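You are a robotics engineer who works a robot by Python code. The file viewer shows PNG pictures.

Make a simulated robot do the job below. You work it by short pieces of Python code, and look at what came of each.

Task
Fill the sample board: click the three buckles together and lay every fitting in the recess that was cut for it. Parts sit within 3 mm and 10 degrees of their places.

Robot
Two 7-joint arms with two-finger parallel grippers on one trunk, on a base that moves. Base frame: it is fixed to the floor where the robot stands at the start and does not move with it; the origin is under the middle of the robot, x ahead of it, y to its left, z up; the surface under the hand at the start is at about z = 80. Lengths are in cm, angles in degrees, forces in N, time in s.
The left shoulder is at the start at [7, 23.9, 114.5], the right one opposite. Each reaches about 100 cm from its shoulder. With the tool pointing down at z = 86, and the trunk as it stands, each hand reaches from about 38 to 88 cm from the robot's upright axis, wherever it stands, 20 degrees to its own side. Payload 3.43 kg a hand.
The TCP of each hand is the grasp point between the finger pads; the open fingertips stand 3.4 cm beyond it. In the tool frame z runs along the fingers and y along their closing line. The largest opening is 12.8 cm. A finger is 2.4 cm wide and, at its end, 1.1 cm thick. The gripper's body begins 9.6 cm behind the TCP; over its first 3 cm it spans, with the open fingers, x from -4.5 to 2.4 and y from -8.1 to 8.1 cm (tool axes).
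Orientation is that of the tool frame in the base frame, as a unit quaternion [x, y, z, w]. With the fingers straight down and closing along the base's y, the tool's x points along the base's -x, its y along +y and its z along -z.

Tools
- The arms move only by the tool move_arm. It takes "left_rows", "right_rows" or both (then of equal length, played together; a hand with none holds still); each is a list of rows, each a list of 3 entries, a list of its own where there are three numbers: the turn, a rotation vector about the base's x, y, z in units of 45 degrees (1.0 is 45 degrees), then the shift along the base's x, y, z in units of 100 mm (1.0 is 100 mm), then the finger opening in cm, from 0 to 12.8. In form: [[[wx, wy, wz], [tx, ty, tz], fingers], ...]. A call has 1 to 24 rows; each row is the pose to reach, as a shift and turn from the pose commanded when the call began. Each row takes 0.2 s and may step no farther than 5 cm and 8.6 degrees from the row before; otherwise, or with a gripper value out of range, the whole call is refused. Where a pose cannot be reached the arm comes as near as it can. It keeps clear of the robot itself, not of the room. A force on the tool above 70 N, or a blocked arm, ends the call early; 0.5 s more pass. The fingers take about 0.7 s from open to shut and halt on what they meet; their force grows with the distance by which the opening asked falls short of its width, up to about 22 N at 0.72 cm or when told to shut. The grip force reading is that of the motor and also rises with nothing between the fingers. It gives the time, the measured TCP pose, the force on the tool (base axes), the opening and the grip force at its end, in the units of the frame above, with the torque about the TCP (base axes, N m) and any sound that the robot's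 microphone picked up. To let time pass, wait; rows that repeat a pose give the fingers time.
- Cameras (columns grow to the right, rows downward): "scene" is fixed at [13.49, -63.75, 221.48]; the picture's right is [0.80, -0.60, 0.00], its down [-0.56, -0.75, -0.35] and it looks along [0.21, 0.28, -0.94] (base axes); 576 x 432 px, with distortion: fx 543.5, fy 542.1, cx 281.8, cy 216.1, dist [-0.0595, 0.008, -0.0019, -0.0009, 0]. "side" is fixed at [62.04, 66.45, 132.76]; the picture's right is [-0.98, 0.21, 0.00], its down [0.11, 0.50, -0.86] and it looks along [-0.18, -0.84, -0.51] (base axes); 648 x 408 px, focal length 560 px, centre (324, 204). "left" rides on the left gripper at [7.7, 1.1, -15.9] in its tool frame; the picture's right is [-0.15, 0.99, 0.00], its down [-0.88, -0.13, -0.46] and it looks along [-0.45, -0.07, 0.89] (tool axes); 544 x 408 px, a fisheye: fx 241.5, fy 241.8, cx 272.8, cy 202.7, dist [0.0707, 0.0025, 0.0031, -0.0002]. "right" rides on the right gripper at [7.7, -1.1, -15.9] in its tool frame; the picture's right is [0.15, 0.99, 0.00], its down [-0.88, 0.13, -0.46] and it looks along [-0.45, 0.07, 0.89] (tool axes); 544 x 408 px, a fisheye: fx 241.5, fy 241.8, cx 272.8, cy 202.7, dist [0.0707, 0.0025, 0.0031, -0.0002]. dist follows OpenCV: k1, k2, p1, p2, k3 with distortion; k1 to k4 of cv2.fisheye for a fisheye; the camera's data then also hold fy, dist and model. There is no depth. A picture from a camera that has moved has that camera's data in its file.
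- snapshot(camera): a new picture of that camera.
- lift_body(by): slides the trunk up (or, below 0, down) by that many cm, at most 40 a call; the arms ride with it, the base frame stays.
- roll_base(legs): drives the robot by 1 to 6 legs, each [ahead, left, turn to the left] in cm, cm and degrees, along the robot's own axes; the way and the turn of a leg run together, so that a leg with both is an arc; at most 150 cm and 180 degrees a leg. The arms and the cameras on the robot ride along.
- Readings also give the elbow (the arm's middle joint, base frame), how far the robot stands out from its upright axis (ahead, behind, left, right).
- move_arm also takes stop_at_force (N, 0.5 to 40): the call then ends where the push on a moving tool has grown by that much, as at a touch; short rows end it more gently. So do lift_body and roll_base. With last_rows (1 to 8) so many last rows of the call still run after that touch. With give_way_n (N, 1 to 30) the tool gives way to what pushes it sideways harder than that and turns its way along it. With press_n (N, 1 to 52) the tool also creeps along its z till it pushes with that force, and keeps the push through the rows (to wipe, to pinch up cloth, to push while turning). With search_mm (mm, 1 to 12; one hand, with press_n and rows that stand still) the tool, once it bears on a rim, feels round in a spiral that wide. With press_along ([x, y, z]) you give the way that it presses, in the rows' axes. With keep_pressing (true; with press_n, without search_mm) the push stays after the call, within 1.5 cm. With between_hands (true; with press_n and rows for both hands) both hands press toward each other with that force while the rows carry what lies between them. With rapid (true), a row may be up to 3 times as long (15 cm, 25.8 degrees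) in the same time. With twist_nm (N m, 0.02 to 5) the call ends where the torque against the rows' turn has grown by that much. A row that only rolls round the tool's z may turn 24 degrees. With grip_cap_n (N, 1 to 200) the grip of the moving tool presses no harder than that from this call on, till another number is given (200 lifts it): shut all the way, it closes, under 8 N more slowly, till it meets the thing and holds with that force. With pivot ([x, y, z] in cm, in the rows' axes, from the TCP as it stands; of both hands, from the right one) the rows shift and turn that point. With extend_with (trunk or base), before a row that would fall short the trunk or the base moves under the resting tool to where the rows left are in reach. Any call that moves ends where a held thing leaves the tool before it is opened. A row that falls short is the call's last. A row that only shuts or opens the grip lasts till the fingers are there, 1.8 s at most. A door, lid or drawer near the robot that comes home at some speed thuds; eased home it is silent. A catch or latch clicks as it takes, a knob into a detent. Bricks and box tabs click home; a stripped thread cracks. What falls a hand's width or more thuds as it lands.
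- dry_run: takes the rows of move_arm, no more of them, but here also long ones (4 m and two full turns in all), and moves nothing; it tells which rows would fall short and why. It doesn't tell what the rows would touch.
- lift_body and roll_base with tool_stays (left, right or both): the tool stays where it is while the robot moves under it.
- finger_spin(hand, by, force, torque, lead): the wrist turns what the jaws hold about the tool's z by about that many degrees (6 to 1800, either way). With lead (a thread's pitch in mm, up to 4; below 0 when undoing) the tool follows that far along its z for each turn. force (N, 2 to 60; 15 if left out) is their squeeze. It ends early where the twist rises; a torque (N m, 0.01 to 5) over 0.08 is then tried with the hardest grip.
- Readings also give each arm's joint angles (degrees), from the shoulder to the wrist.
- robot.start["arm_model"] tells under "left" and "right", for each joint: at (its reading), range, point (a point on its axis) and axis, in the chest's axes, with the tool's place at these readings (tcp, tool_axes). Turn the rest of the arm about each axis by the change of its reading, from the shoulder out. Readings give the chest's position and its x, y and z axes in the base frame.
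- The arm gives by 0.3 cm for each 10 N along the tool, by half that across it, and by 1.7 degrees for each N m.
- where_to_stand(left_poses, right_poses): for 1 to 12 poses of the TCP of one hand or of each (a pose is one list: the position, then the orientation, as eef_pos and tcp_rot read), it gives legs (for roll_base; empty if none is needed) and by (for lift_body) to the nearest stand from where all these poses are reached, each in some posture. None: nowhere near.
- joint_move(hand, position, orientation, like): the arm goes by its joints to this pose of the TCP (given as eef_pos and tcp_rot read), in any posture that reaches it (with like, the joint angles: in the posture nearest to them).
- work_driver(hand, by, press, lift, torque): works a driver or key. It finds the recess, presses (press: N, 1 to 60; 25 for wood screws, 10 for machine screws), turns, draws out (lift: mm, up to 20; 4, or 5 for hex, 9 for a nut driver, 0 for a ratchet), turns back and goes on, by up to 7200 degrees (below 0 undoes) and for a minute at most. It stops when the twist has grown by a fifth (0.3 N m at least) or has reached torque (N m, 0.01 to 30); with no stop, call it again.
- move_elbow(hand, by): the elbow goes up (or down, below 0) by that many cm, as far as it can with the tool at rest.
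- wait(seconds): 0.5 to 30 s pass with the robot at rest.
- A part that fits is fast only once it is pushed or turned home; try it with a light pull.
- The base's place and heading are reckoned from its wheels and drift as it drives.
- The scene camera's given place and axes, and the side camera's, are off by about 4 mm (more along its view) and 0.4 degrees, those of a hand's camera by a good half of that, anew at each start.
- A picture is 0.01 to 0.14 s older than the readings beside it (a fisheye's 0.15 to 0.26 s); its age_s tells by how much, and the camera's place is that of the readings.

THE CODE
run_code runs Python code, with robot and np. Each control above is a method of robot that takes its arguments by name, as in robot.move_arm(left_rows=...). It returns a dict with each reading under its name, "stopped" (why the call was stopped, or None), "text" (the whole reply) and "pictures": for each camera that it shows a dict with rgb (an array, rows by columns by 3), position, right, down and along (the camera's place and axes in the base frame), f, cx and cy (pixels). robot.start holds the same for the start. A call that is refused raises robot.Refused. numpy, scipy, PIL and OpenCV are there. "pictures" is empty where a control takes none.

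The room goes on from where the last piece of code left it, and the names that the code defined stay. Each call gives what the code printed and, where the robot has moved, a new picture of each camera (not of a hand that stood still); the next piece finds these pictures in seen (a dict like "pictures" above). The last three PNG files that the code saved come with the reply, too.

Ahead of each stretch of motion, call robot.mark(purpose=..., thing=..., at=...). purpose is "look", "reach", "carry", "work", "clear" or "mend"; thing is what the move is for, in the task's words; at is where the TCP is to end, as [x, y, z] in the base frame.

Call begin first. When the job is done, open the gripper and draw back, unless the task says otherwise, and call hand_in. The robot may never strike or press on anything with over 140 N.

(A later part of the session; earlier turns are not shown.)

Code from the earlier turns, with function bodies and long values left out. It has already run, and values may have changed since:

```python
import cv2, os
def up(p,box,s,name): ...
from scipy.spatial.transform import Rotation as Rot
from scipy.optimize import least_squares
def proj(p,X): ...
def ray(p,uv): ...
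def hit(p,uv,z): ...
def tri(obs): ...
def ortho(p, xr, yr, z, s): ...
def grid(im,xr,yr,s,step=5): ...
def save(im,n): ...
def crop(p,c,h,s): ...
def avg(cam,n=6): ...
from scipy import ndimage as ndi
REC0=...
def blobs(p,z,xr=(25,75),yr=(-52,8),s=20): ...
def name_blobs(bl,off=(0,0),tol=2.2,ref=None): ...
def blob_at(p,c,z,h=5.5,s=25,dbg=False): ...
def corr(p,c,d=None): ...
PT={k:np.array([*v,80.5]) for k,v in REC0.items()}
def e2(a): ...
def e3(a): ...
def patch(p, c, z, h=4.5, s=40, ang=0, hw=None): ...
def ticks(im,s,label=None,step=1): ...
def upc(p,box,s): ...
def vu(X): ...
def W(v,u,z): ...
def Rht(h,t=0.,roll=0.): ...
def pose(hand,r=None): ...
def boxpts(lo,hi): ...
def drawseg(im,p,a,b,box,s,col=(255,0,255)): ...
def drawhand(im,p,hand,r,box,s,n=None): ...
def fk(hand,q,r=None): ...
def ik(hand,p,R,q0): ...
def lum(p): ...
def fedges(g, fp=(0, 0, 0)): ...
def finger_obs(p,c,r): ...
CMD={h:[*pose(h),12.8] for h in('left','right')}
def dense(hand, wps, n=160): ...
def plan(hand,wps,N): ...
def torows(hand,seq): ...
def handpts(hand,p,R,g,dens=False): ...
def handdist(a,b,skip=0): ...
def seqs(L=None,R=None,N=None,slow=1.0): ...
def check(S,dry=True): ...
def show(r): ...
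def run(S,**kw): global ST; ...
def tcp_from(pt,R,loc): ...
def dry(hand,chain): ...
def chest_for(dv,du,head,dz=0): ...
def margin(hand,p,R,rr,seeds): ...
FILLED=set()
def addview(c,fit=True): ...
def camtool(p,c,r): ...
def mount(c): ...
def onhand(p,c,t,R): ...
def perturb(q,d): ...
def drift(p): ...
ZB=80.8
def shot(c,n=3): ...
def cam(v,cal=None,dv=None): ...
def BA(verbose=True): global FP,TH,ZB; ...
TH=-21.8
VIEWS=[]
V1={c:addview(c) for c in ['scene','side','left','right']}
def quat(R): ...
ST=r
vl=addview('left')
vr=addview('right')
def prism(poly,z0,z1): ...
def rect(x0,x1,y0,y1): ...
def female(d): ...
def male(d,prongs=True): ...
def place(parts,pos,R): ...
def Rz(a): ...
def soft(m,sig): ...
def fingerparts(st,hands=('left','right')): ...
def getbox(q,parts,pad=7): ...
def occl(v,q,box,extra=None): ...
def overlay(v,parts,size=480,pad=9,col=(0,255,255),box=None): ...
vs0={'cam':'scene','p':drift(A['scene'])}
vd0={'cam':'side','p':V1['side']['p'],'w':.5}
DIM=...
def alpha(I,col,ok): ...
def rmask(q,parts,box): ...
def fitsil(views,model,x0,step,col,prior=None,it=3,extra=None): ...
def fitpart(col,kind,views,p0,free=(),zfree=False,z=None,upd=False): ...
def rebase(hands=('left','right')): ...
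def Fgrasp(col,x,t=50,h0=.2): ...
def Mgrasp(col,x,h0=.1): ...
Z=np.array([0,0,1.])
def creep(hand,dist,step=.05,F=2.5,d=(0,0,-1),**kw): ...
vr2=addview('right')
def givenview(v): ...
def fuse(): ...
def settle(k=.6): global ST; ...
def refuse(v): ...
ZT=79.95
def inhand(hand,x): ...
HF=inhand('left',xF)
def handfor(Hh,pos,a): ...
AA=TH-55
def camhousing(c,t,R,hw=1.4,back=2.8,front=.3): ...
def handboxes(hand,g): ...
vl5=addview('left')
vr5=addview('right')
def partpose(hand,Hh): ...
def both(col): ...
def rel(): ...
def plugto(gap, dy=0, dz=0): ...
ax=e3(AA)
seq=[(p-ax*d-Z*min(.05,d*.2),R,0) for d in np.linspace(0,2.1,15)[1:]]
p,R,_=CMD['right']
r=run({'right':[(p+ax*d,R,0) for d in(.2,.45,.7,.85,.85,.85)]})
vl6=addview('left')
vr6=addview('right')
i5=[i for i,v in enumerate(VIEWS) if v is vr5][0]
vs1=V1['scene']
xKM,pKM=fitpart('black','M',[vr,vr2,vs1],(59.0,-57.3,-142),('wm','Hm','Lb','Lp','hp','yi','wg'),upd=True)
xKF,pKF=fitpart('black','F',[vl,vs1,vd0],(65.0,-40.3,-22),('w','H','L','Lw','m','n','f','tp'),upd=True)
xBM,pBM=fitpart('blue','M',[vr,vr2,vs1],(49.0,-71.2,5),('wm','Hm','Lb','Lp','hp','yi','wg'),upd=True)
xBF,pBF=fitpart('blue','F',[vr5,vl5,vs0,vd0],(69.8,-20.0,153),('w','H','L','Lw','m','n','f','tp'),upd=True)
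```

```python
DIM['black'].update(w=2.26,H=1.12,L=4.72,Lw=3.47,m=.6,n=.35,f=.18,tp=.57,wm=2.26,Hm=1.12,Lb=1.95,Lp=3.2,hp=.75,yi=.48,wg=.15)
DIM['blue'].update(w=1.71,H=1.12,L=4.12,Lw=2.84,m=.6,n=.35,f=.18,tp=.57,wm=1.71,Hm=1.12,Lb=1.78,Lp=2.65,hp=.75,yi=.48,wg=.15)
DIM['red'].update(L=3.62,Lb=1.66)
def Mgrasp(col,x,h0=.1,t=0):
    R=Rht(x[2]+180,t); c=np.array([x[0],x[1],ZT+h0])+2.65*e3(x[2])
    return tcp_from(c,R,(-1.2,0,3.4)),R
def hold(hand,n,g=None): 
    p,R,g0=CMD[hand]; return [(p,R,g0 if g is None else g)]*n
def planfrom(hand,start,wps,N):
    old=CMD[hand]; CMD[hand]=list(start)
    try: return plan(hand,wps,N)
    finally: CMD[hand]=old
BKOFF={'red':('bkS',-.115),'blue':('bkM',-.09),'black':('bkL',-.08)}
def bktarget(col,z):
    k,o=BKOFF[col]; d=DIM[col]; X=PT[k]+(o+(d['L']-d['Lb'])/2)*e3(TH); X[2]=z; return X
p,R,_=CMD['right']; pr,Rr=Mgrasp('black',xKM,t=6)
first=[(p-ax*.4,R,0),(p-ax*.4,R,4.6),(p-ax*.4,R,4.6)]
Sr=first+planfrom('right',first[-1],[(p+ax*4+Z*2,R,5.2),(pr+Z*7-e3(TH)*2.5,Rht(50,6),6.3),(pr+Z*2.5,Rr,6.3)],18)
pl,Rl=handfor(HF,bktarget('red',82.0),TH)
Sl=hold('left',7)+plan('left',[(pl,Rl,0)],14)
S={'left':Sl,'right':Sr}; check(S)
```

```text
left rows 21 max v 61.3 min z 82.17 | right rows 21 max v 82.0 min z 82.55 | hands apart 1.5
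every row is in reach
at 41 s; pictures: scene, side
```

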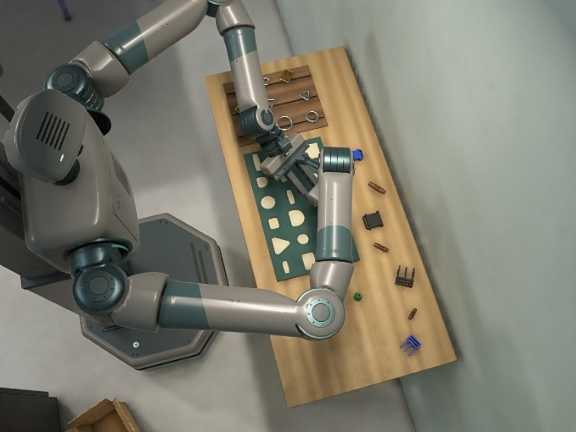

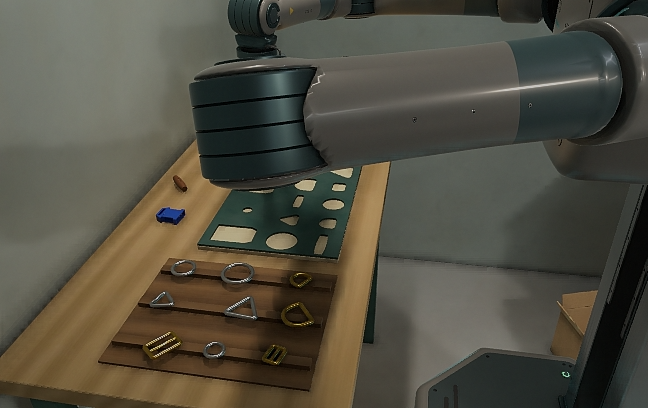

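```python
robot.mark(purpose='carry',thing='red buckle to its recess (right hand on to the black plug)',at=[float(x) for x in pl])
r=run(S); settle(); show(ST)
vl7=addview('left'); vr7=addview('right')
def whole(col): return female(DIM[col])+male(DIM[col],False)
SHAPE={}
for k in REC0:
    b=blob_at(cam(V1['left']),PT[k],ZB); SHAPE[k]=vu(b['C']-b['X'][:2])
def recessline(k,z): 
    S_=SHAPE[k][::4]; return np.array([PT[k][0],PT[k][1],z])+S_[:,:1]*e3(TH)+S_[:,1:]*e3(TH+90)
def overlay2(v,parts,lines,size=700,pad=12):
    q=cam(v); b=getbox(q,parts+lines,pad); c=((b[0]+b[2])//2,(b[1]+b[3])//2); h=max(b[2]-b[0],b[3]-b[1])//2+1
    im=overlay(v,parts,size,box=b); s=size/(2*h)
    for X in lines:
        U=(proj(q,X)-np.array([c[0]-h,c[1]-h])+.5)*s-.5; cv2.polylines(im,[np.round(U*16).astype(np.int32)],True,(255,0,255),1,cv2.LINE_AA,4)
    return im
xKM,pKM=fitpart('black','M',[vr7],xKM[:3])
save(np.hstack([overlay2(vl7,place(whole('red'),*partpose('left',HF)),[recessline('bkS',80.78)]),overlay(vr7,pKM,700,12)]),'a.png')
```

```text
left [ 52.33 -25.11  85.32] err [-0.06 -0.34  0.05] [ 0.35 -0.1  -0.04] gap 2.58 grip 21.9 F [-0.8, 1.0, 0.0] T [0.03, -0.01, 0.0] q [  83    9 -107  120 -151   99  114] elb [ 56   8 109]
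right [ 57.91 -57.96  85.97] err [-0.08  0.08 -0.09] [ 0.45 -0.18 -0.22] gap 6.2 grip 0.1 F [-0.5, -0.2, 0.3] T [-0.03, 0.01, 0.0] q [ 81  38 -80  67 -95  86 -33] elb [ 22 -60 109]
stopped: None | time_s: 46.6 / left joints allow a turn about the tool's z of: [330.0, -80.0] / right joints allow a turn about the tool's z of: [200.0, -130.0]
left [ 52.42 -25.09  85.35] err [ 0.01 -0.13  0.03] [ 0.13 -0.08 -0.04] gap 2.58 grip 22.1 F [-0.4, -0.8, 0.0] T [0.01, -0.02, 0.01] q [  83    9 -107  120 -151   99  114] elb [ 56   8 109]
right [ 57.92 -57.79  86.06] err [-0.03  0.1  -0.  ] [ 0.21 -0.1  -0.08] gap 6.2 grip 0.0 F [1.4, 0.1, 0.1] T [-0.02, -0.02, 0.01] q [ 81  38 -80  67 -95  86 -33] elb [ 22 -60 109]
stopped: None | time_s: 47.1
left recesses ['bkL', 'bellS', 'bellL', 'bkM'] finger pts 0
right recesses ['bkM', 'oS', 'slL'] finger pts 17
black M pose [  59.49  -56.68 -140.72   79.95] [0.   0.   0.11 0.  ] {}
at 47 s; pictures: scene, right, left, side, a.png
```

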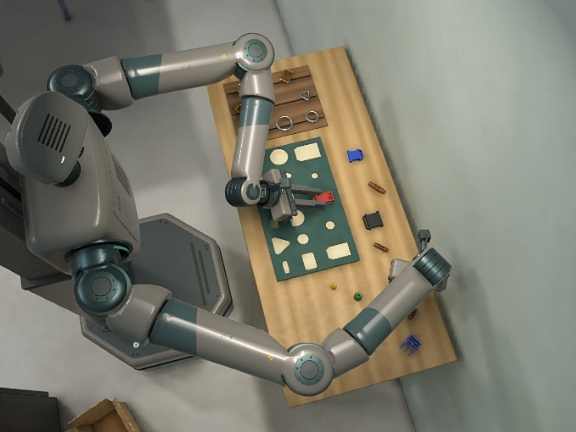

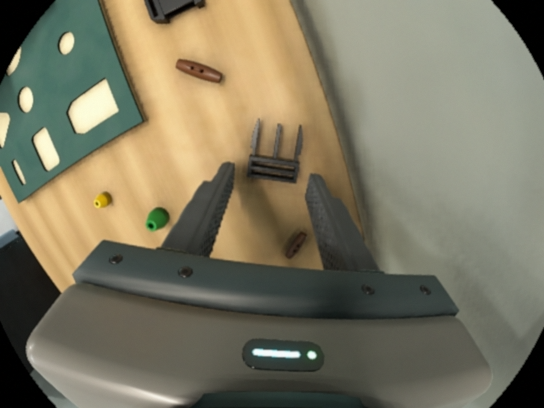

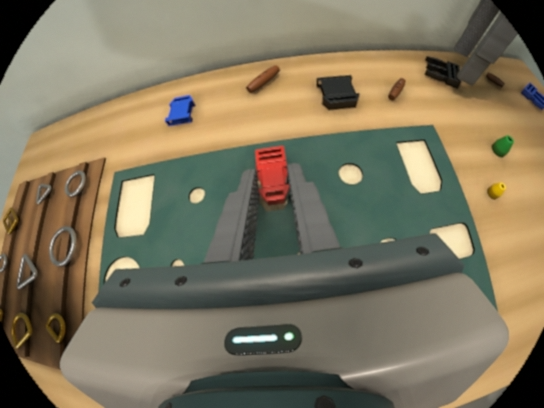

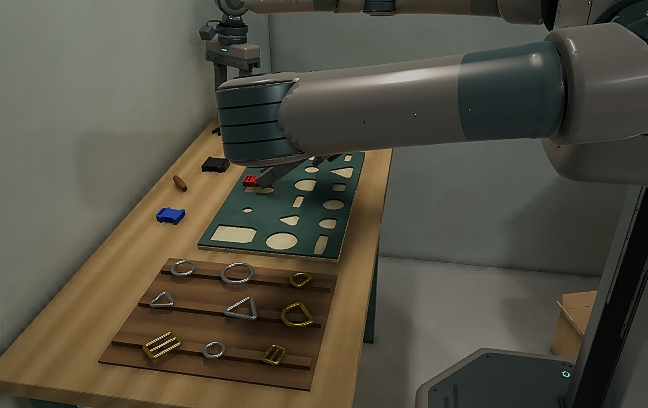

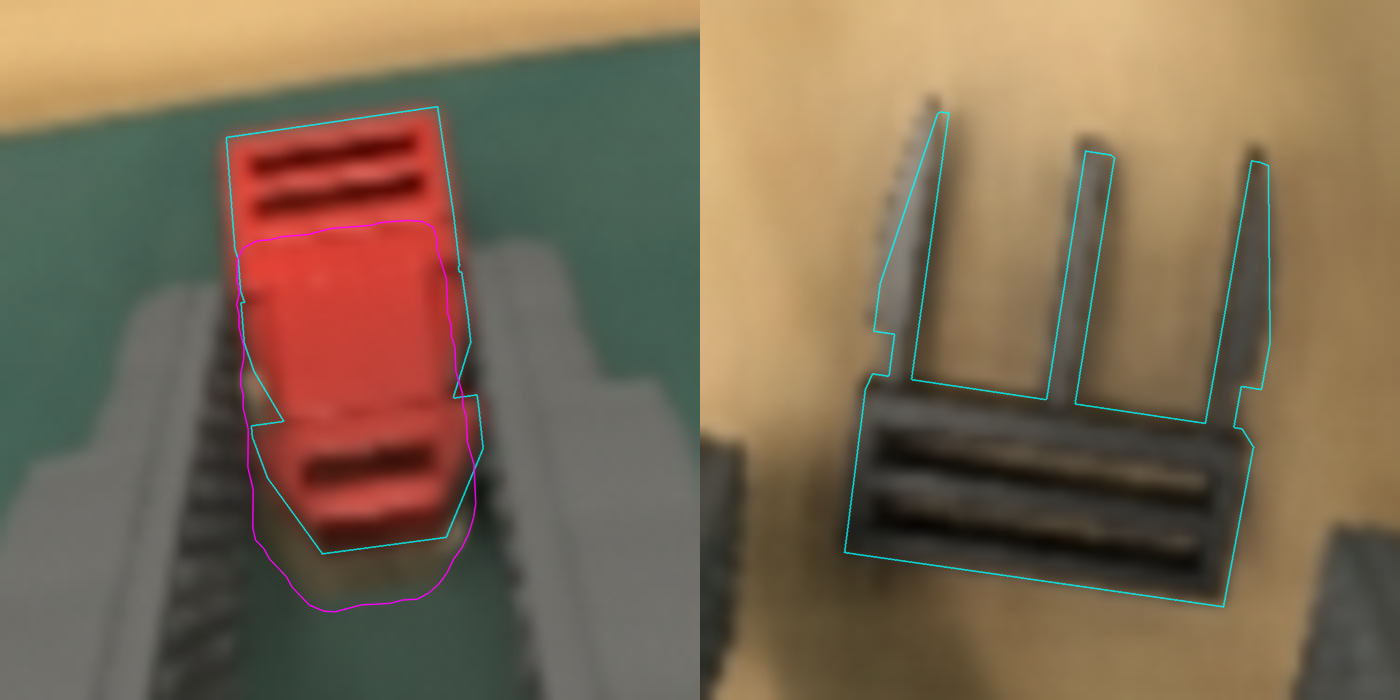

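```python
BA()
def fitdv(v):
    ks=list(v['obs'])
    if not ks: v['dv']=np.zeros(6); return v['dv']
    q0=corr(v['p'],v['cam']); X=np.array([PT[k] for k in ks]); uv=np.array([v['obs'][k][0] for k in ks])
    s=least_squares(lambda d:np.concatenate([((proj(perturb(q0,d),X)-uv)/.15).ravel(),d/np.array([.05,.05,.05,.15,.15,.15])]),np.zeros(6),loss='soft_l1',f_scale=2)
    v['dv']=s.x; return s.x
def actual(v):
    t,R=pose(v['cam'],v['st']); d=v.get('dv',np.zeros(6)); return t+d[:3],Rot.from_rotvec(np.radians(d[3:])).as_matrix()@R
def sync(v,k=1.):
    # take the hand's pose as the picture shows it for the commanded one
    h=v['cam']; t,R=actual(v); CMD[h][0]=CMD[h][0]+k*(t-CMD[h][0]); CMD[h][1]=Rot.from_rotvec(k*Rot.from_matrix(R@CMD[h][1].T).as_rotvec()).as_matrix()@CMD[h][1]
print(np.round(fitdv(vl7),2),np.round(fitdv(vr7),2)); sync(vl7); sync(vr7)
xKM,pKM=fitpart('black','M',[vr7,vr2,V1['scene']],xKM[:3])
pl,Rl=handfor(HF,bktarget('red',81.15),TH-.3); pr,Rr=Mgrasp('black',xKM,t=6)
robot.mark(purpose='carry',thing='red buckle into its recess',at=[float(x) for x in pl-Z*.4])
S=seqs(L=[(pl,Rl,0)],R=[(pr,Rr,5.8)],N=6); check(S,False)
r=run(S)
r=creep('left',.75,F=2)
settle(); print(ST['left_mean force'])
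t,R=pose('left'); print('corner z',(t+R@np.array([-1.2,0,3.4]))[2],'part',partpose('left',HF)[0],bktarget('red',0))
vl8=addview('left'); vr8=addview('right'); print(np.round(fitdv(vl8),2))
xKM,pKM=fitpart('black','M',[vr8],xKM[:3])
save(np.hstack([overlay2(vl8,place(whole('red'),*partpose('left',HF)),[recessline('bkS',80.95)]),overlay(vr8,pKM,700,12)]),'a.png')
```

```text
scene [-0.01  0.43  0.19 -0.69 -0.03 -0.18] +- [0.41 0.46 0.28 0.17 0.16 0.11]
side [-0.13  0.24 -0.22  0.03 -0.1   0.24] +- [0.31 0.3  0.38 0.17 0.17 0.19]
left [-0.01  0.19 -0.06 -0.06  0.23 -0.01] +- [0.03 0.06 0.06 0.13 0.1  0.09]
right [ 0.09  0.01  0.33 -0.11  0.1   0.28] +- [0.03 0.05 0.05 0.14 0.09 0.08]
TH -21.74 z 80.819 0.069 xy sd [0.056 0.057] FP [-0.    0.    0.05  0.01]
[('s', 16, 0.02), ('s', 10, 0.07), ('l', 16, 0.07), ('r', 6, 0.09), ('l', 1, 0.06), ('l', 4, 0.06), ('r', 5, 0.08), ('l', 4, 0.04), ('r', 3, 0.03)] [0.18, 0.12, 0.14, 0.15, 0.23, 0.2, 0.29, 0.15]
dv [[0.0, -0.02, -0.0, -0.01, -0.02, 0.05], [0.02, -0.0, -0.01, -0.03, -0.09, -0.07], [-0.02, 0.02, -0.0, -0.01, 0.04, 0.08], [-0.01, -0.01, -0.0, -0.05, -0.01, 0.04]]
[-0.02  0.02 -0.   -0.02  0.03  0.08] [-0.02 -0.01 -0.   -0.05 -0.01  0.02]
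black M pose [  59.46  -56.78 -140.74   79.94] [0.   0.   0.08 0.  ] {}
left rows 6 max v 61.3 min z 81.32 | right rows 6 max v 82.0 min z 80.05 | hands apart 24.8
left [ 52.47 -24.54  84.45] err [0.05 0.21 0.03] [-0.   -0.03  0.23] gap 2.58 grip 22.2 F [-0.5, -0.7, -0.4] T [-0.05, 0.01, -0.03] q [  85    9 -110  120 -151   97  117] elb [ 56   7 110]
right [ 58.04 -57.96  83.63] err [-0.02 -0.03  0.07] [-0.08  0.    0.18] gap 5.91 grip 0.1 F [-0.3, 0.5, -0.5] T [0.0, -0.04, 0.01] q [ 79  37 -81  66 -96  84 -33] elb [ 22 -60 108]
stopped: None | time_s: 48.6 / left joints allow a turn about the tool's z of: [330.0, -70.0] / right joints allow a turn about the tool's z of: [200.0, -130.0]
left [ 52.54 -24.62  84.31] err [0. 0. 0.] [0. 0. 0.] gap 2.58 grip 21.7 F [-1.6, -1.2, 0.7] T [-0.07, 0.03, -0.05] q [  84    9 -111  120 -151   97  117] elb [ 56   7 110]
right [ 58.04 -57.99  83.62] err [-0.02 -0.06  0.06] [-0.04 -0.1   0.18] gap 5.91 grip 0.0 F [0.1, 0.0, -0.2] T [-0.04, -0.02, 0.01] q [ 79  37 -81  66 -96  84 -33] elb [ 22 -60 108]
stopped: stopped in row 7 (left hand): the force on the tool changed by as much as was asked; the commanded pose now lies on the row's line, as far along as the tool got | time_s: 50.5 / left joints allow a turn about the tool's z of: [330.0, -70.0] / stopped in row 7 (left hand): the force on the tool changed by as much as was asked; the commanded pose now lies on the row's line, as far along as the tool got
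[-0.69, -0.7, 0.33]
corner z 81.21537195504611 part [ 56.45570951 -26.23889719  81.04698668] [ 56.39014702 -26.38138297   0.        ]
left recesses ['bkL', 'bellL', 'bkM'] finger pts 0
right recesses ['bkM', 'slL'] finger pts 12
[-0.05 -0.09 -0.   -0.11  0.05 -0.09]
black M pose [  59.37  -56.77 -140.73   79.95] [0.   0.   0.09 0.  ] {}
at 51 s; pictures: scene, right, left, side, a.png
```

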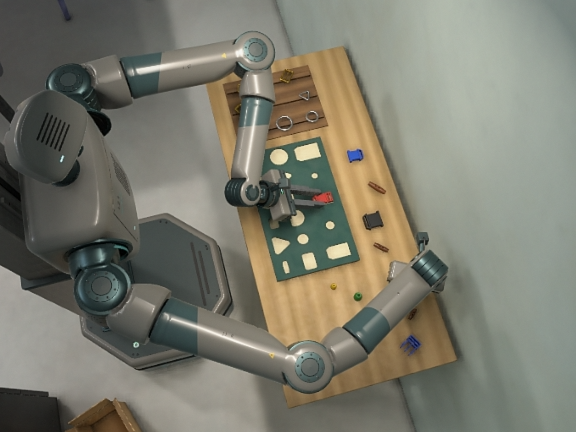

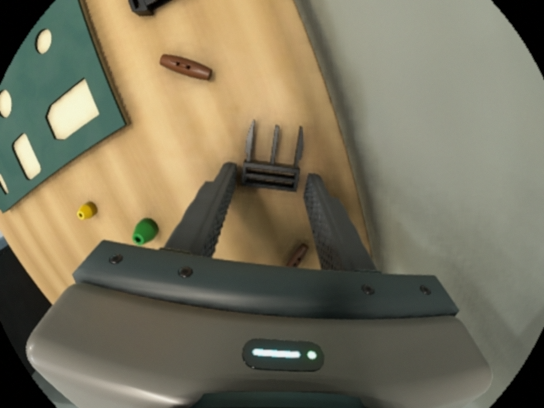

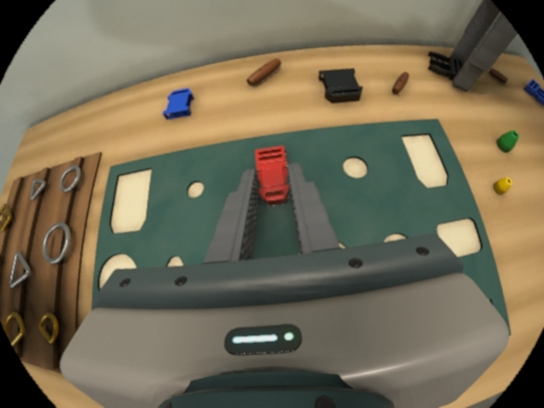

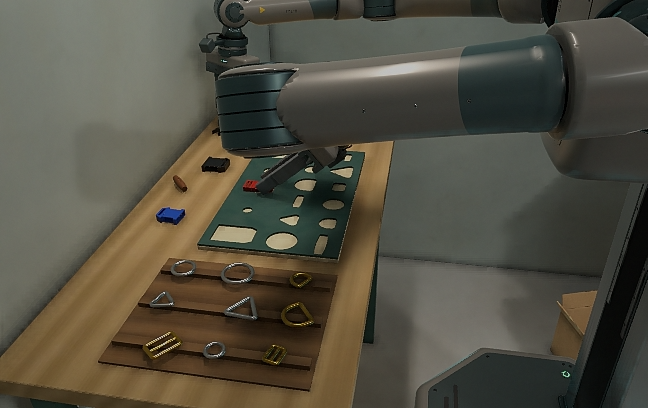

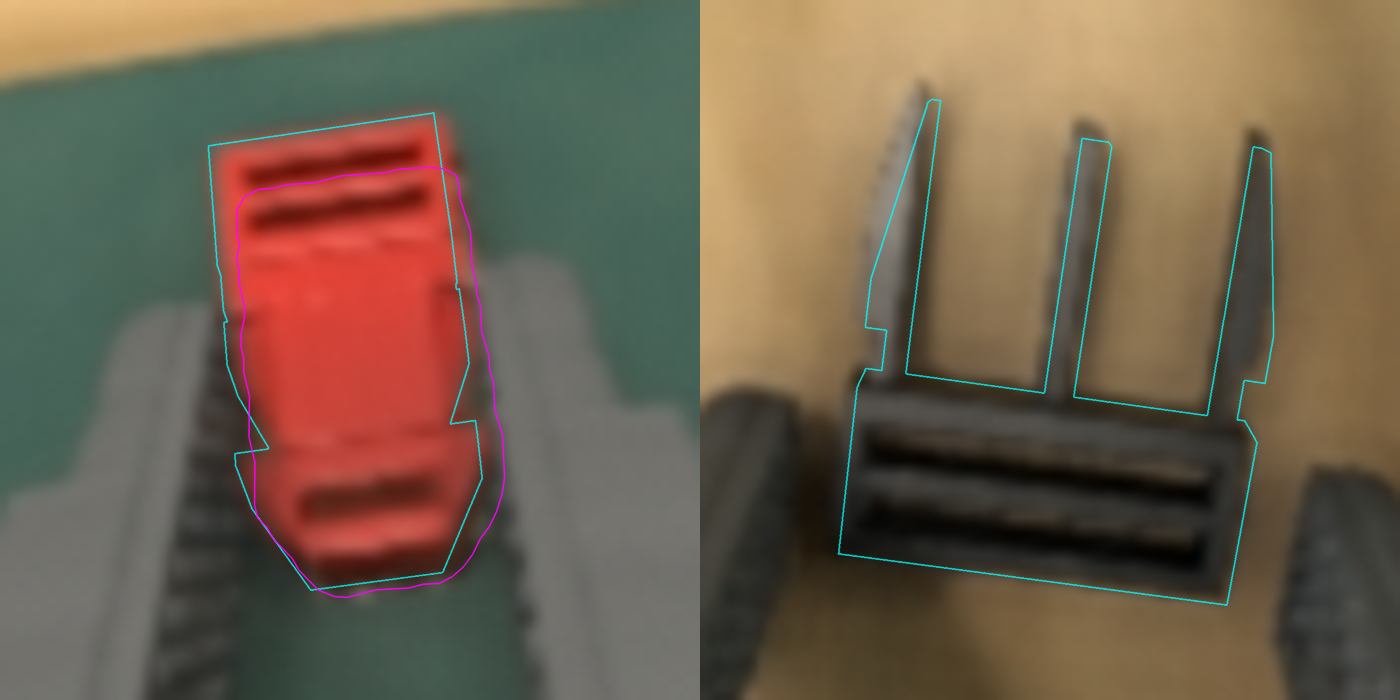

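```python
def fitwhole(col,views,x0,z,zfree=False):
    model=lambda x:place(whole(col),np.array([x[0],x[1],x[3]]),Rz(x[2]))
    x,sd=fitsil(views,model,[*x0,z],[.04,.04,1,.04],col,prior=[9,9,90,.3 if zfree else .002])
    d=vu(x[:2]-bktarget(col,0)[:2]); print(col,'off target v,u',np.round(d,2),'yaw',round(x[2]-TH,2),'z',round(x[3],2)); return x,model(x)
def still(c):
    p=shot(c); return {'cam':c,'p':p,'st':{k:x for k,x in ST.items() if k!='pictures'}}
vsc=still('scene'); vsd=still('side')
X0=[*bktarget('red',0)[:2],TH]
x,pp=fitwhole('red',[vl8],X0,81.05); x2,pp2=fitwhole('red',[vsc],X0,81.05); x3,pp3=fitwhole('red',[vl8,vsc,vsd],X0,81.05,True)
save(np.hstack([overlay2(vl8,pp,[recessline('bkS',81.)],500),overlay2(vsc,pp2,[recessline('bkS',81.)],500,6),overlay2(vsd,pp3,[recessline('bkS',81.)],500,6)]),'a.png')
# board edge, seen from the side camera, for its thickness
q=cam(vd0); bx=(190,228,345,268); im=upc(q,bx,9)
ub=vu(PT['oL'])[1]+3.25
for z,col in[(80,(255,0,255)),(81,(0,255,255))]: drawseg(im,q,W(43,ub,z),W(66,ub,z),bx,9,col)
save(np.vstack([upc(q,bx,9),im]),'b.png')
```

```text
red off target v,u [-0.07  0.06] yaw -0.69 z 81.05
red off target v,u [0.08 0.15] yaw -5.56 z 81.05
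red off target v,u [-0.02  0.08] yaw -0.74 z 80.96
at 51 s; pictures: a.png, b.png
```

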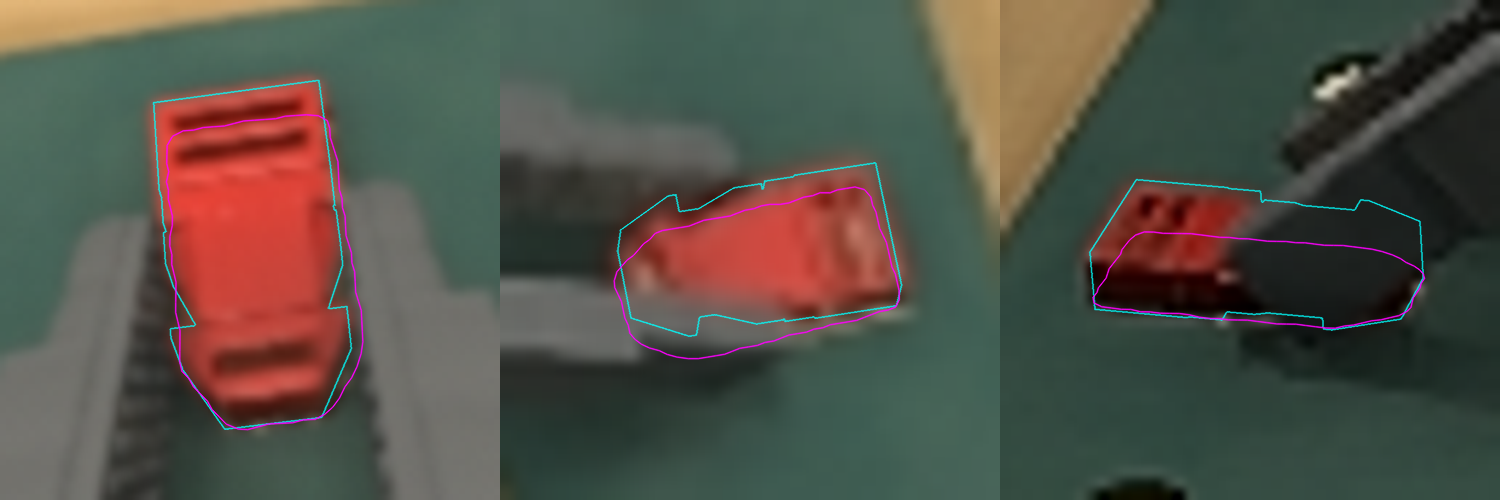

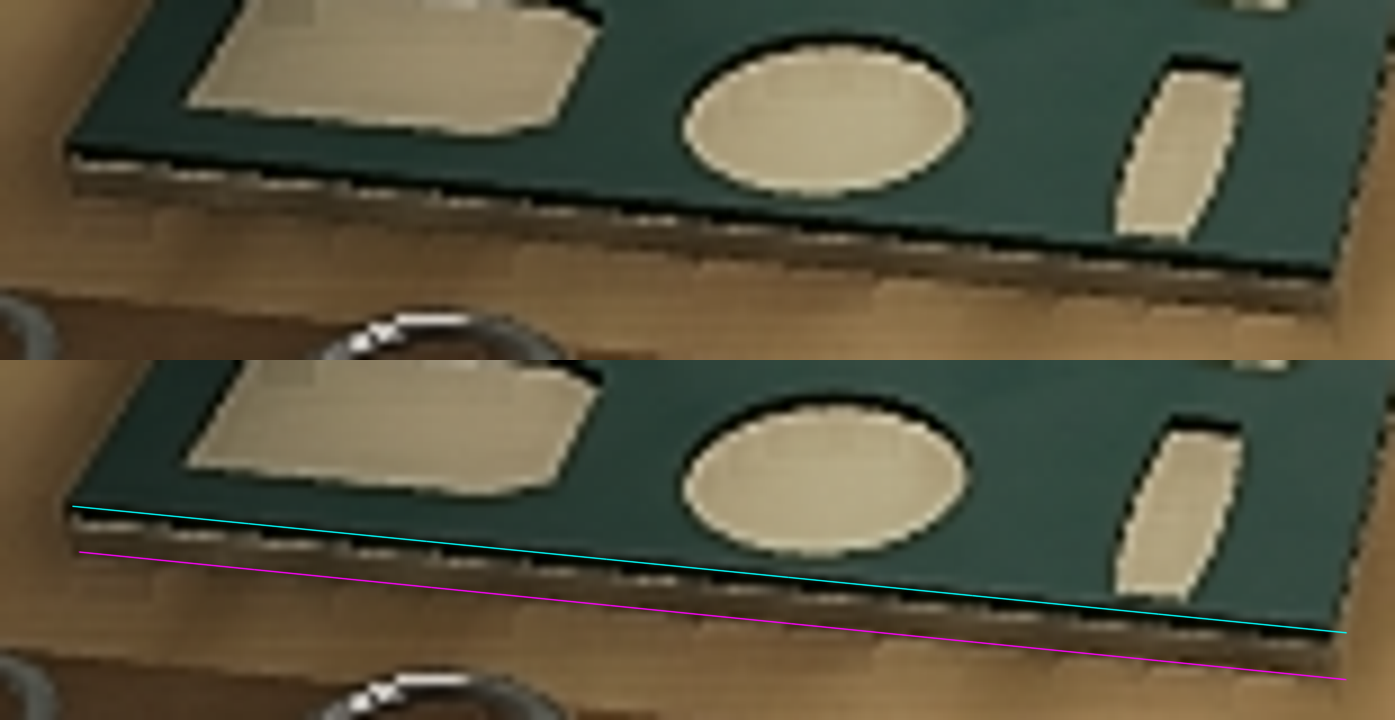

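```python
sync(vl8)
p,R,_=CMD['left']; piv=bktarget('red',81.05); Rq=Rz(.5)
p2=piv+Rq@(p-piv)-.08*e3(TH+90)+.03*e3(TH); R2=Rq@R
r=run({'left':[(p2-Z*d,R2,0) for d in(0,.05,.1,.15,.2,.25,.3,.35,.4,.45)]},stop_at_force=3)
settle(); print(ST['left_mean force'])
t,R=pose('left'); print('corner z',(t+R@np.array([-1.2,0,3.4]))[2],'part',partpose('left',HF)[0])
vl8=addview('left'); print(np.round(fitdv(vl8),2)); vsd=still('side')
x3,pp3=fitwhole('red',[vl8,vsd],X0,partpose('left',HF)[0][2],True)
save(np.hstack([overlay2(vl8,pp3,[recessline('bkS',81.)],500),overlay2(vsd,pp3,[recessline('bkS',81.)],500,6)]),'a.png')
```

```text
left [ 52.33 -24.72  84.37] err [0. 0. 0.] [0. 0. 0.] gap 2.58 grip 22.3 F [0.1, 1.3, 1.1] T [0.05, -0.02, 0.01] q [  84    8 -110  119 -151   98  118] elb [ 56   7 110]
right [ 58.06 -57.97  83.61] err [ 0.03 -0.03  0.01] [-0.03 -0.04  0.1 ] gap 5.91 grip 0.1 F [0.3, 0.5, -0.4] T [0.02, -0.02, 0.01] q [ 79  37 -81  66 -96  84 -33] elb [ 22 -60 108]
stopped: stopped in row 6 (left hand): the force on the tool changed by as much as was asked; the commanded pose now lies on the row's line, as far along as the tool got | time_s: 52.6 / left joints allow a turn about the tool's z of: [330.0, -70.0] / stopped in row 6 (left hand): the force on the tool changed by as much as was asked; the commanded pose now lies on the row's line, as far along as the tool got
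[0.74, 0.79, 0.25]
corner z 81.23516442749866 part [ 56.3657886  -26.30000133  81.0644846 ]
left recesses ['bkL', 'bellS', 'bellL', 'bkM'] finger pts 0
[-0.01 -0.12 -0.02 -0.13  0.05  0.02]
red off target v,u [-0.02 -0.02] yaw 0.44 z 80.94
at 53 s; pictures: scene, side, a.png
```

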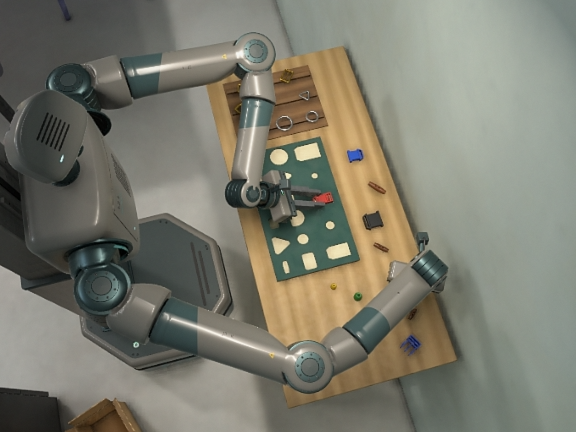

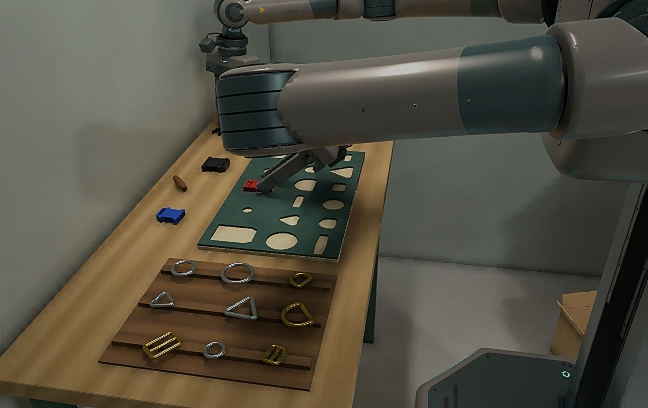

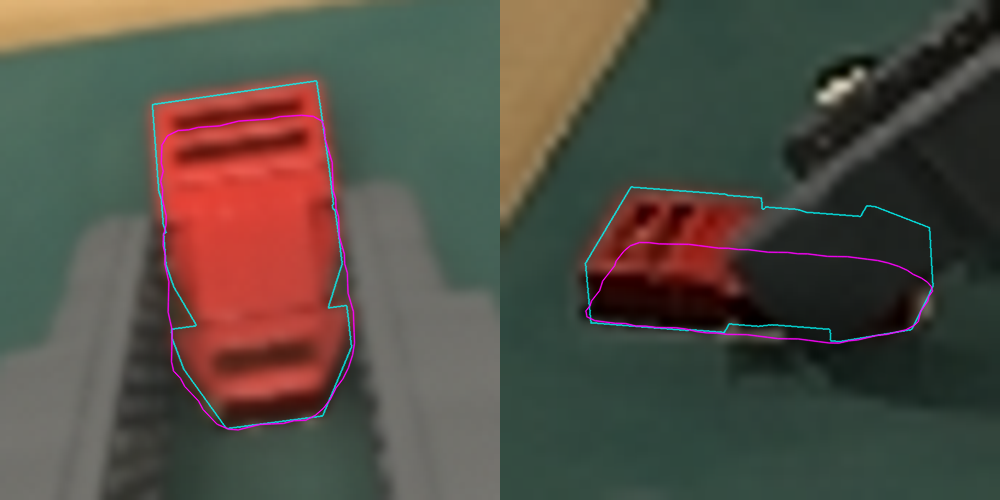

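```python
bx=(240,135,306,215)
save(np.hstack([upc(v['p'],bx,8) for v in(vl5,vl7,vl8)]),'a.png')
q=cam(vsd); bx2=(235,165,290,205); im=upc(q,bx2,14); im2=drawhand(im.copy(),q,'left',ST,bx2,14,2)
save(np.hstack([im,im2]),'b.png')
for v in(vl7,vl8):
    I=v['p']['rgb'][135:215,240:306].astype(float); m=(I[...,0]-1.3*I[...,1]).clip(0,30)/30
    print(np.round(m[:20,25:38].sum(0).mean(),2),np.round(m[55:,28:40].sum(0).mean(),2),ndi.center_of_mass(m))
```

```text
8.06 14.23 (np.float64(38.812548567265665), np.float64(31.93485308402137))
8.11 13.54 (np.float64(38.56456926354515), np.float64(31.91003542585294))
at 53 s; pictures: a.png, b.png
```

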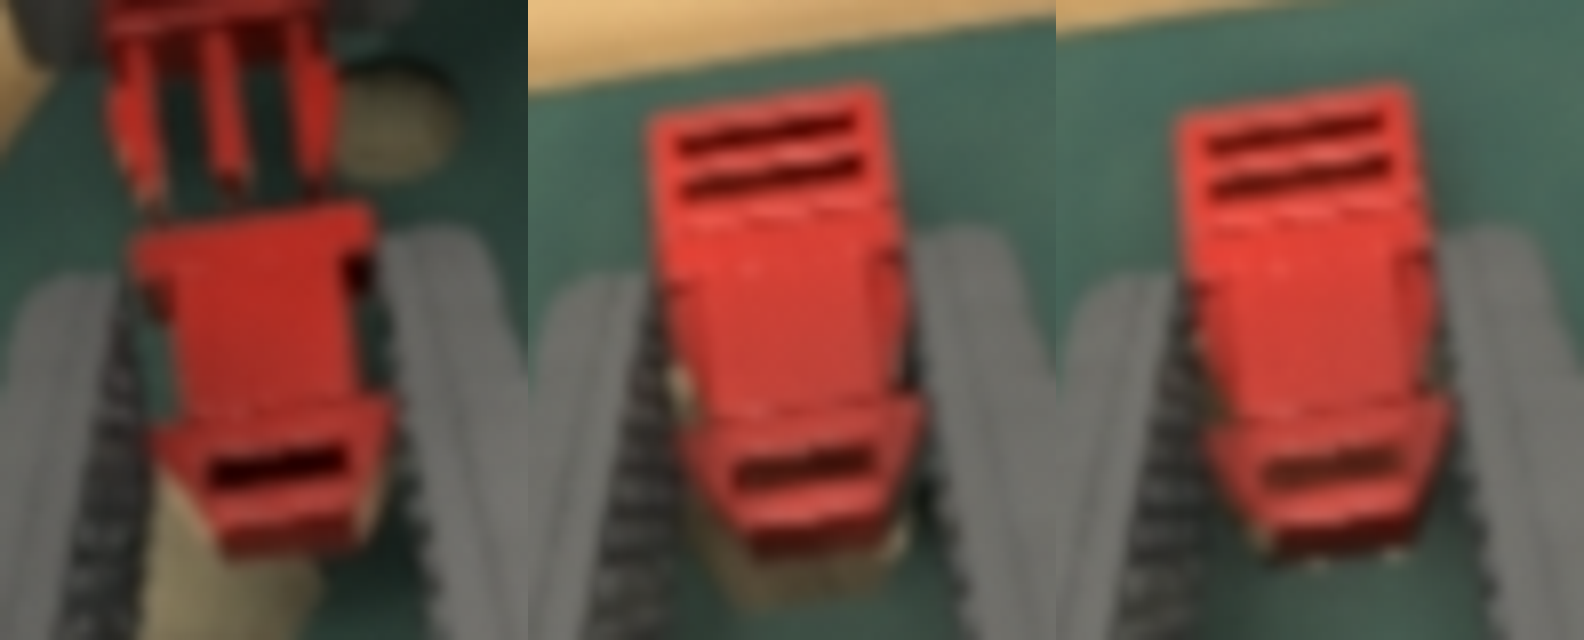

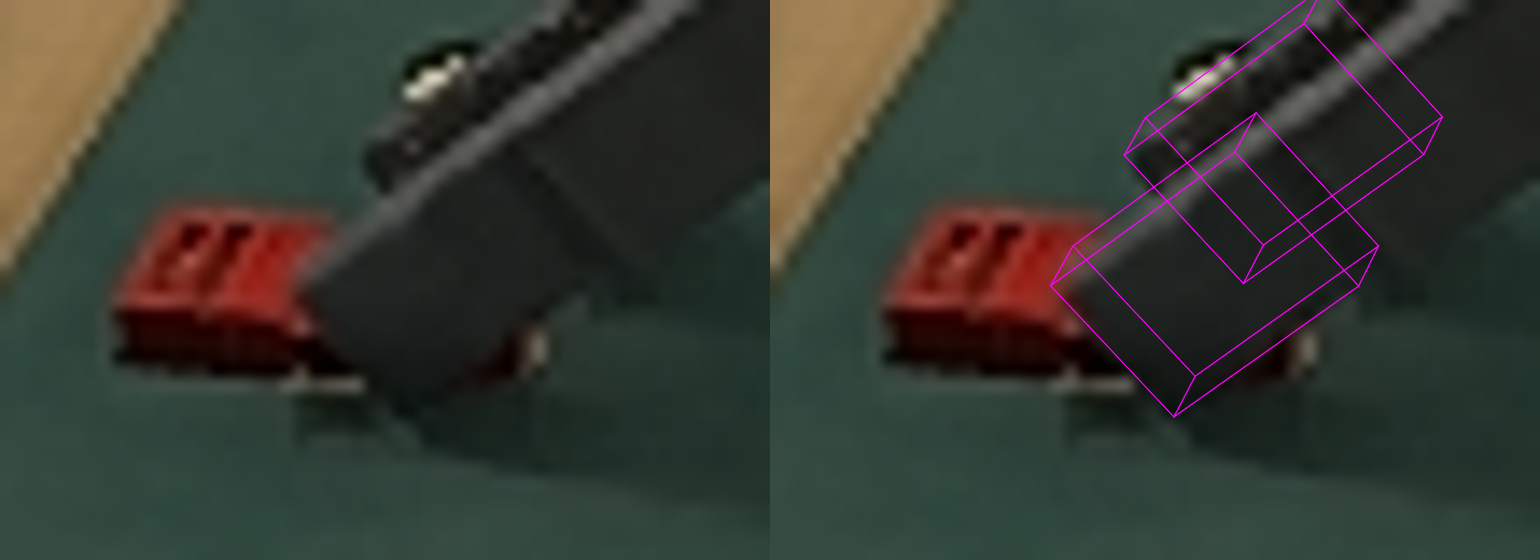

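```python
p,R,_=CMD['left']; pr,Rr=Mgrasp('black',[59.40,-56.76,-140.4],t=6); print(pr,CMD['right'][0])
robot.mark(purpose='clear',thing='red buckle (right hand grips the black plug)',at=[float(x) for x in p])
r=run({'left':[(p+Z*.04,R,g) for g in(2.7,3.0,3.5,4.0,4.0)],'right':[(pr,Rr,g) for g in(5.7,5.2,0,0,0)]})
settle(); show(ST)
FILLED.add('bkS')
vl9=addview('left'); fitdv(vl9); vr9=addview('right'); fitdv(vr9); vsd=still('side')
x3,pp3=fitwhole('red',[vl9,vsd],X0,80.8,True)
save(np.hstack([overlay2(vl9,pp3,[recessline('bkS',81.)],500),overlay2(vsd,pp3,[recessline('bkS',81.)],500,6)]),'a.png')
save(np.hstack([upc(vl8['p'],bx,7),upc(vl9['p'],bx,7),upc(vsd['p'],bx2,14)]),'b.png')
```

```text
[ 58.00385273 -57.91499347  83.5568086 ] [ 58.02118747 -57.94129723  83.61706627]
left [ 52.33 -24.76  84.36] err [-0.02 -0.03 -0.03] [-0.09 -0.29  0.01] gap 4.02 grip 0.0 F [-0.6, -0.9, -0.8] T [-0.05, 0.02, 0.02] q [  84    8 -110  119 -151   98  118] elb [ 56   7 110]
right [ 58.1  -57.98  83.45] err [ 0.1  -0.07 -0.11] [ 0.07 -0.07 -0.15] gap 4.48 grip 21.3 F [0.1, -1.3, 0.8] T [-0.02, 0.02, 0.0] q [ 79  37 -80  66 -96  84 -33] elb [ 22 -59 109]
stopped: None | time_s: 54.6 / left joints allow a turn about the tool's z of: [330.0, -70.0] / right joints allow a turn about the tool's z of: [210.0, -130.0]
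left [ 52.4  -24.81  84.33] err [ 0.02 -0.03 -0.03] [-0.04 -0.14  0.  ] gap 4.02 grip 0.1 F [0.0, 0.4, 0.7] T [-0.03, -0.06, 0.03] q [  84    8 -110  119 -151   98  118] elb [ 56   7 110]
right [ 58.08 -57.92  83.52] err [ 0.03 -0.   -0.02] [ 0.02 -0.03 -0.09] gap 4.48 grip 22.0 F [-1.0, -0.5, 0.9] T [-0.08, 0.02, 0.0] q [ 79  37 -80  66 -96  84 -33] elb [ 22 -59 109]
stopped: None | time_s: 55.1
left recesses ['bkL', 'bellS', 'bellL', 'bkM'] finger pts 0
right recesses ['bkM', 'slL'] finger pts 0
red off target v,u [-0.08 -0.03] yaw -0.6 z 80.87
at 55 s; pictures: scene, right, left, side, a.png, b.png
```

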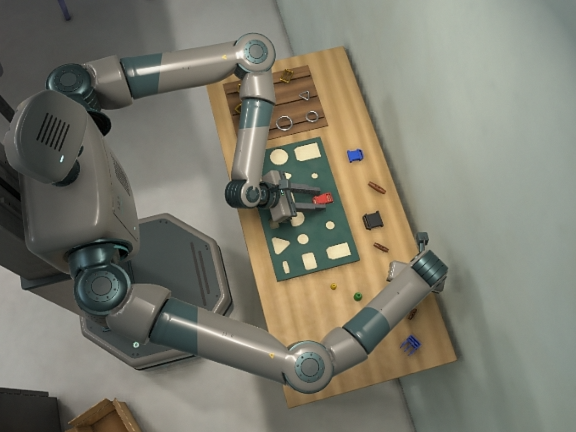

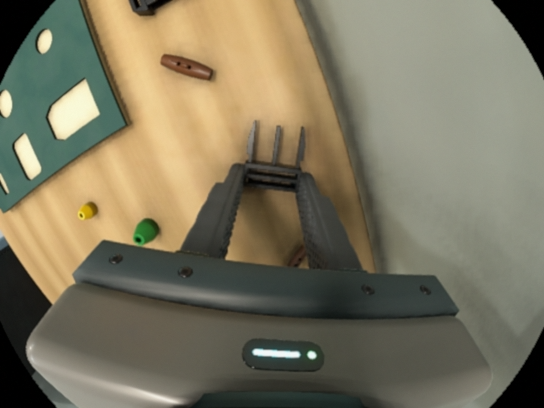

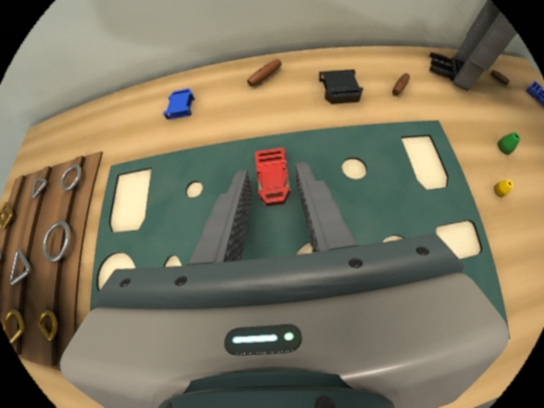

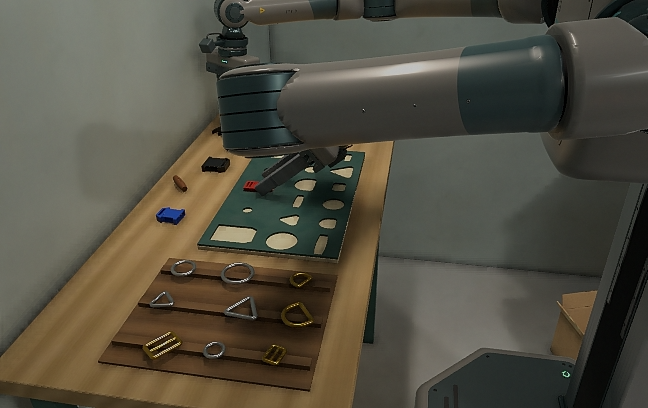

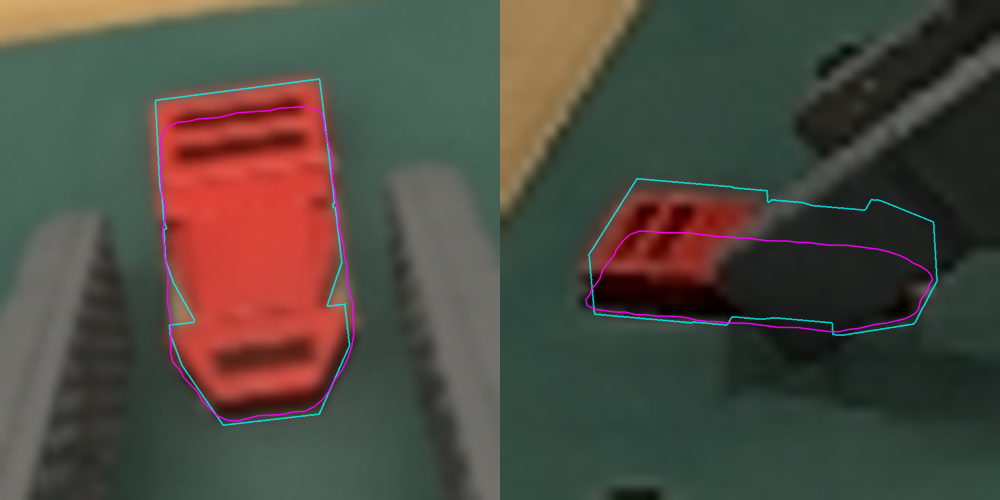

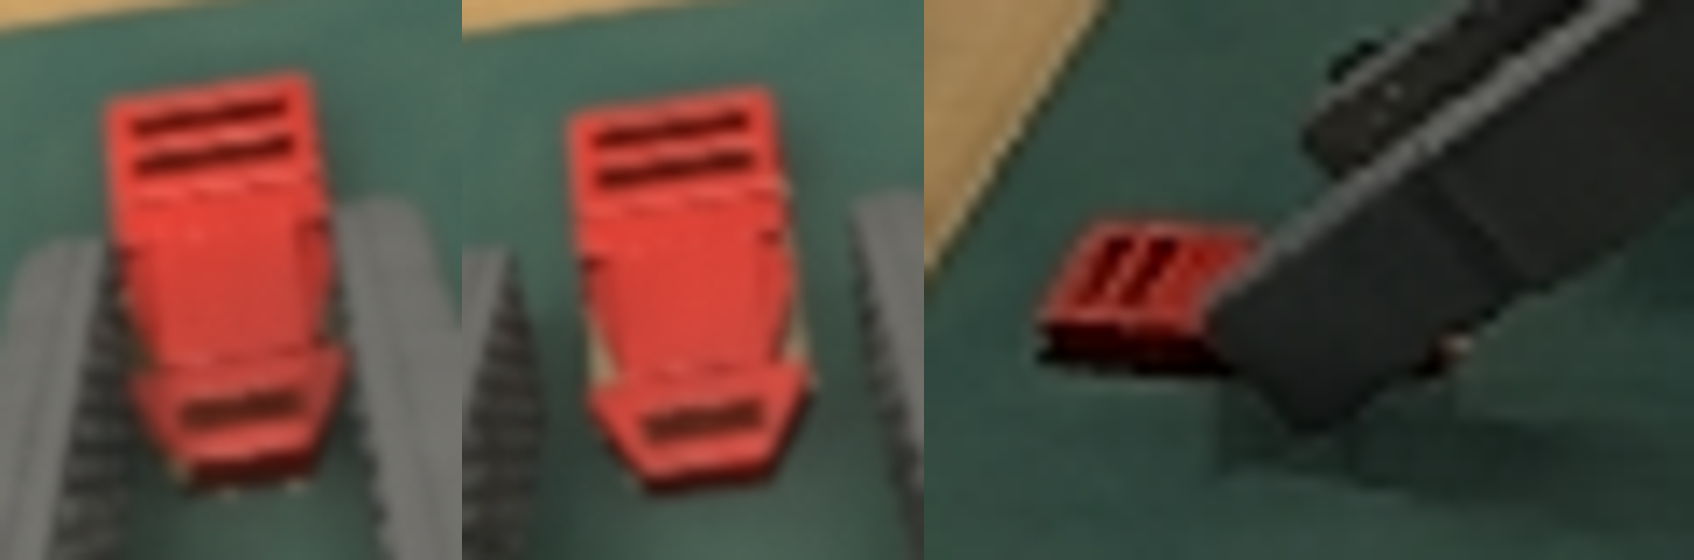

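```python
def inhand_v(v,x,centre=True):
    t,R=actual(v); p=R.T@(np.array([x[0],x[1],x[3]])-t); Rr=R.T@Rz(x[2]); 
    return p,Rr
xKM,pKM=fitpart('black','M',[vr9],xKM[:3]); t,R=actual(vr9); hd=np.degrees(np.arctan2(R[1,0],R[0,0])); print('hand heading',hd-180)
HM=inhand_v(vr9,[xKM[0],xKM[1],hd-180,ZT]); print(HM[0]); HM[0][1]=0
xKF,pKF=fitpart('black','F',[vl9,vl,V1['scene']],xKF[:3])
sync(vl9,.7); p,R,_=CMD['left']; pl,Rl=Fgrasp('black',xKF)
robot.mark(purpose='reach',thing='black buckle socket',at=[float(x) for x in pl])
S=seqs(L=[(p+Z*3.2,R,4.2),(pl+Z*4-e3(TH)*1.5,Rl,6.2),(pl+Z*1.5-e3(TH)*.3,Rl,6.2)],N=12); check(S)
r=run(S); settle(); show(ST)
vl10=addview('left'); print(np.round(fitdv(vl10),2))
xKF,pKF=fitpart('black','F',[vl10],xKF[:3],('L','Lw','w'))
save(np.hstack([overlay(vl10,pKF,700,12),overlay(vr9,place(male(DIM['black']),t+R@HM[0]*0+actual(vr9)[1]@HM[0],actual(vr9)[1]@HM[1]),700,12)]),'a.png')
```

```text
black M pose [  59.52  -56.88 -138.83   79.95] [0.   0.   0.12 0.  ] {}
hand heading -140.70013322473707
[1.36629132 0.13333271 3.74229669]
black F pose [ 65.2  -39.89 -21.72  79.95] [0.01 0.01 0.18 0.  ] {}
left rows 12 max v 73.0 min z 81.50 | hands apart 10.2
every row is in reach
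left [ 59.91 -37.8   84.71] err [-0.01 -0.02 -0.04] [-0.31  0.17 -0.2 ] gap 6.2 grip 0.0 F [-0.5, 0.1, 0.4] T [-0.04, 0.0, 0.02] q [  86   -2 -108   90 -146   81  106] elb [ 53   0 111]
right [ 58.1  -58.01  83.45] err [ 0.05 -0.09 -0.08] [ 0.03 -0.02 -0.02] gap 4.48 grip 22.1 F [0.8, 0.8, 1.0] T [-0.03, -0.02, 0.02] q [ 79  37 -80  66 -96  84 -33] elb [ 22 -59 109]
stopped: None | time_s: 57.9 / left joints allow a turn about the tool's z of: [310.0, -90.0]
left [ 60.   -37.73  84.71] err [ 0.03  0.02 -0.02] [-0.1   0.08 -0.05] gap 6.2 grip 0.0 F [0.5, 0.9, 0.2] T [-0.02, 0.03, 0.0] q [  86   -2 -108   90 -146   81  106] elb [ 53   0 111]
right [ 58.08 -57.96  83.52] err [ 0.01 -0.02 -0.01] [ 0.02 -0.02 -0.03] gap 4.48 grip 22.4 F [0.5, 0.1, 2.2] T [-0.02, -0.03, -0.01] q [ 79  37 -80  66 -96  84 -33] elb [ 22 -59 109]
stopped: None | time_s: 58.4
left recesses [] finger pts 23
[0. 0. 0. 0. 0. 0.]
black F pose [ 65.23 -39.84 -22.    79.95] [0.01 0.01 0.15 0.  ] {'L': (4.7, 0.01), 'Lw': (3.49, 0.02), 'w': (2.24, 0.0)}
at 58 s; pictures: scene, left, side, a.png
```

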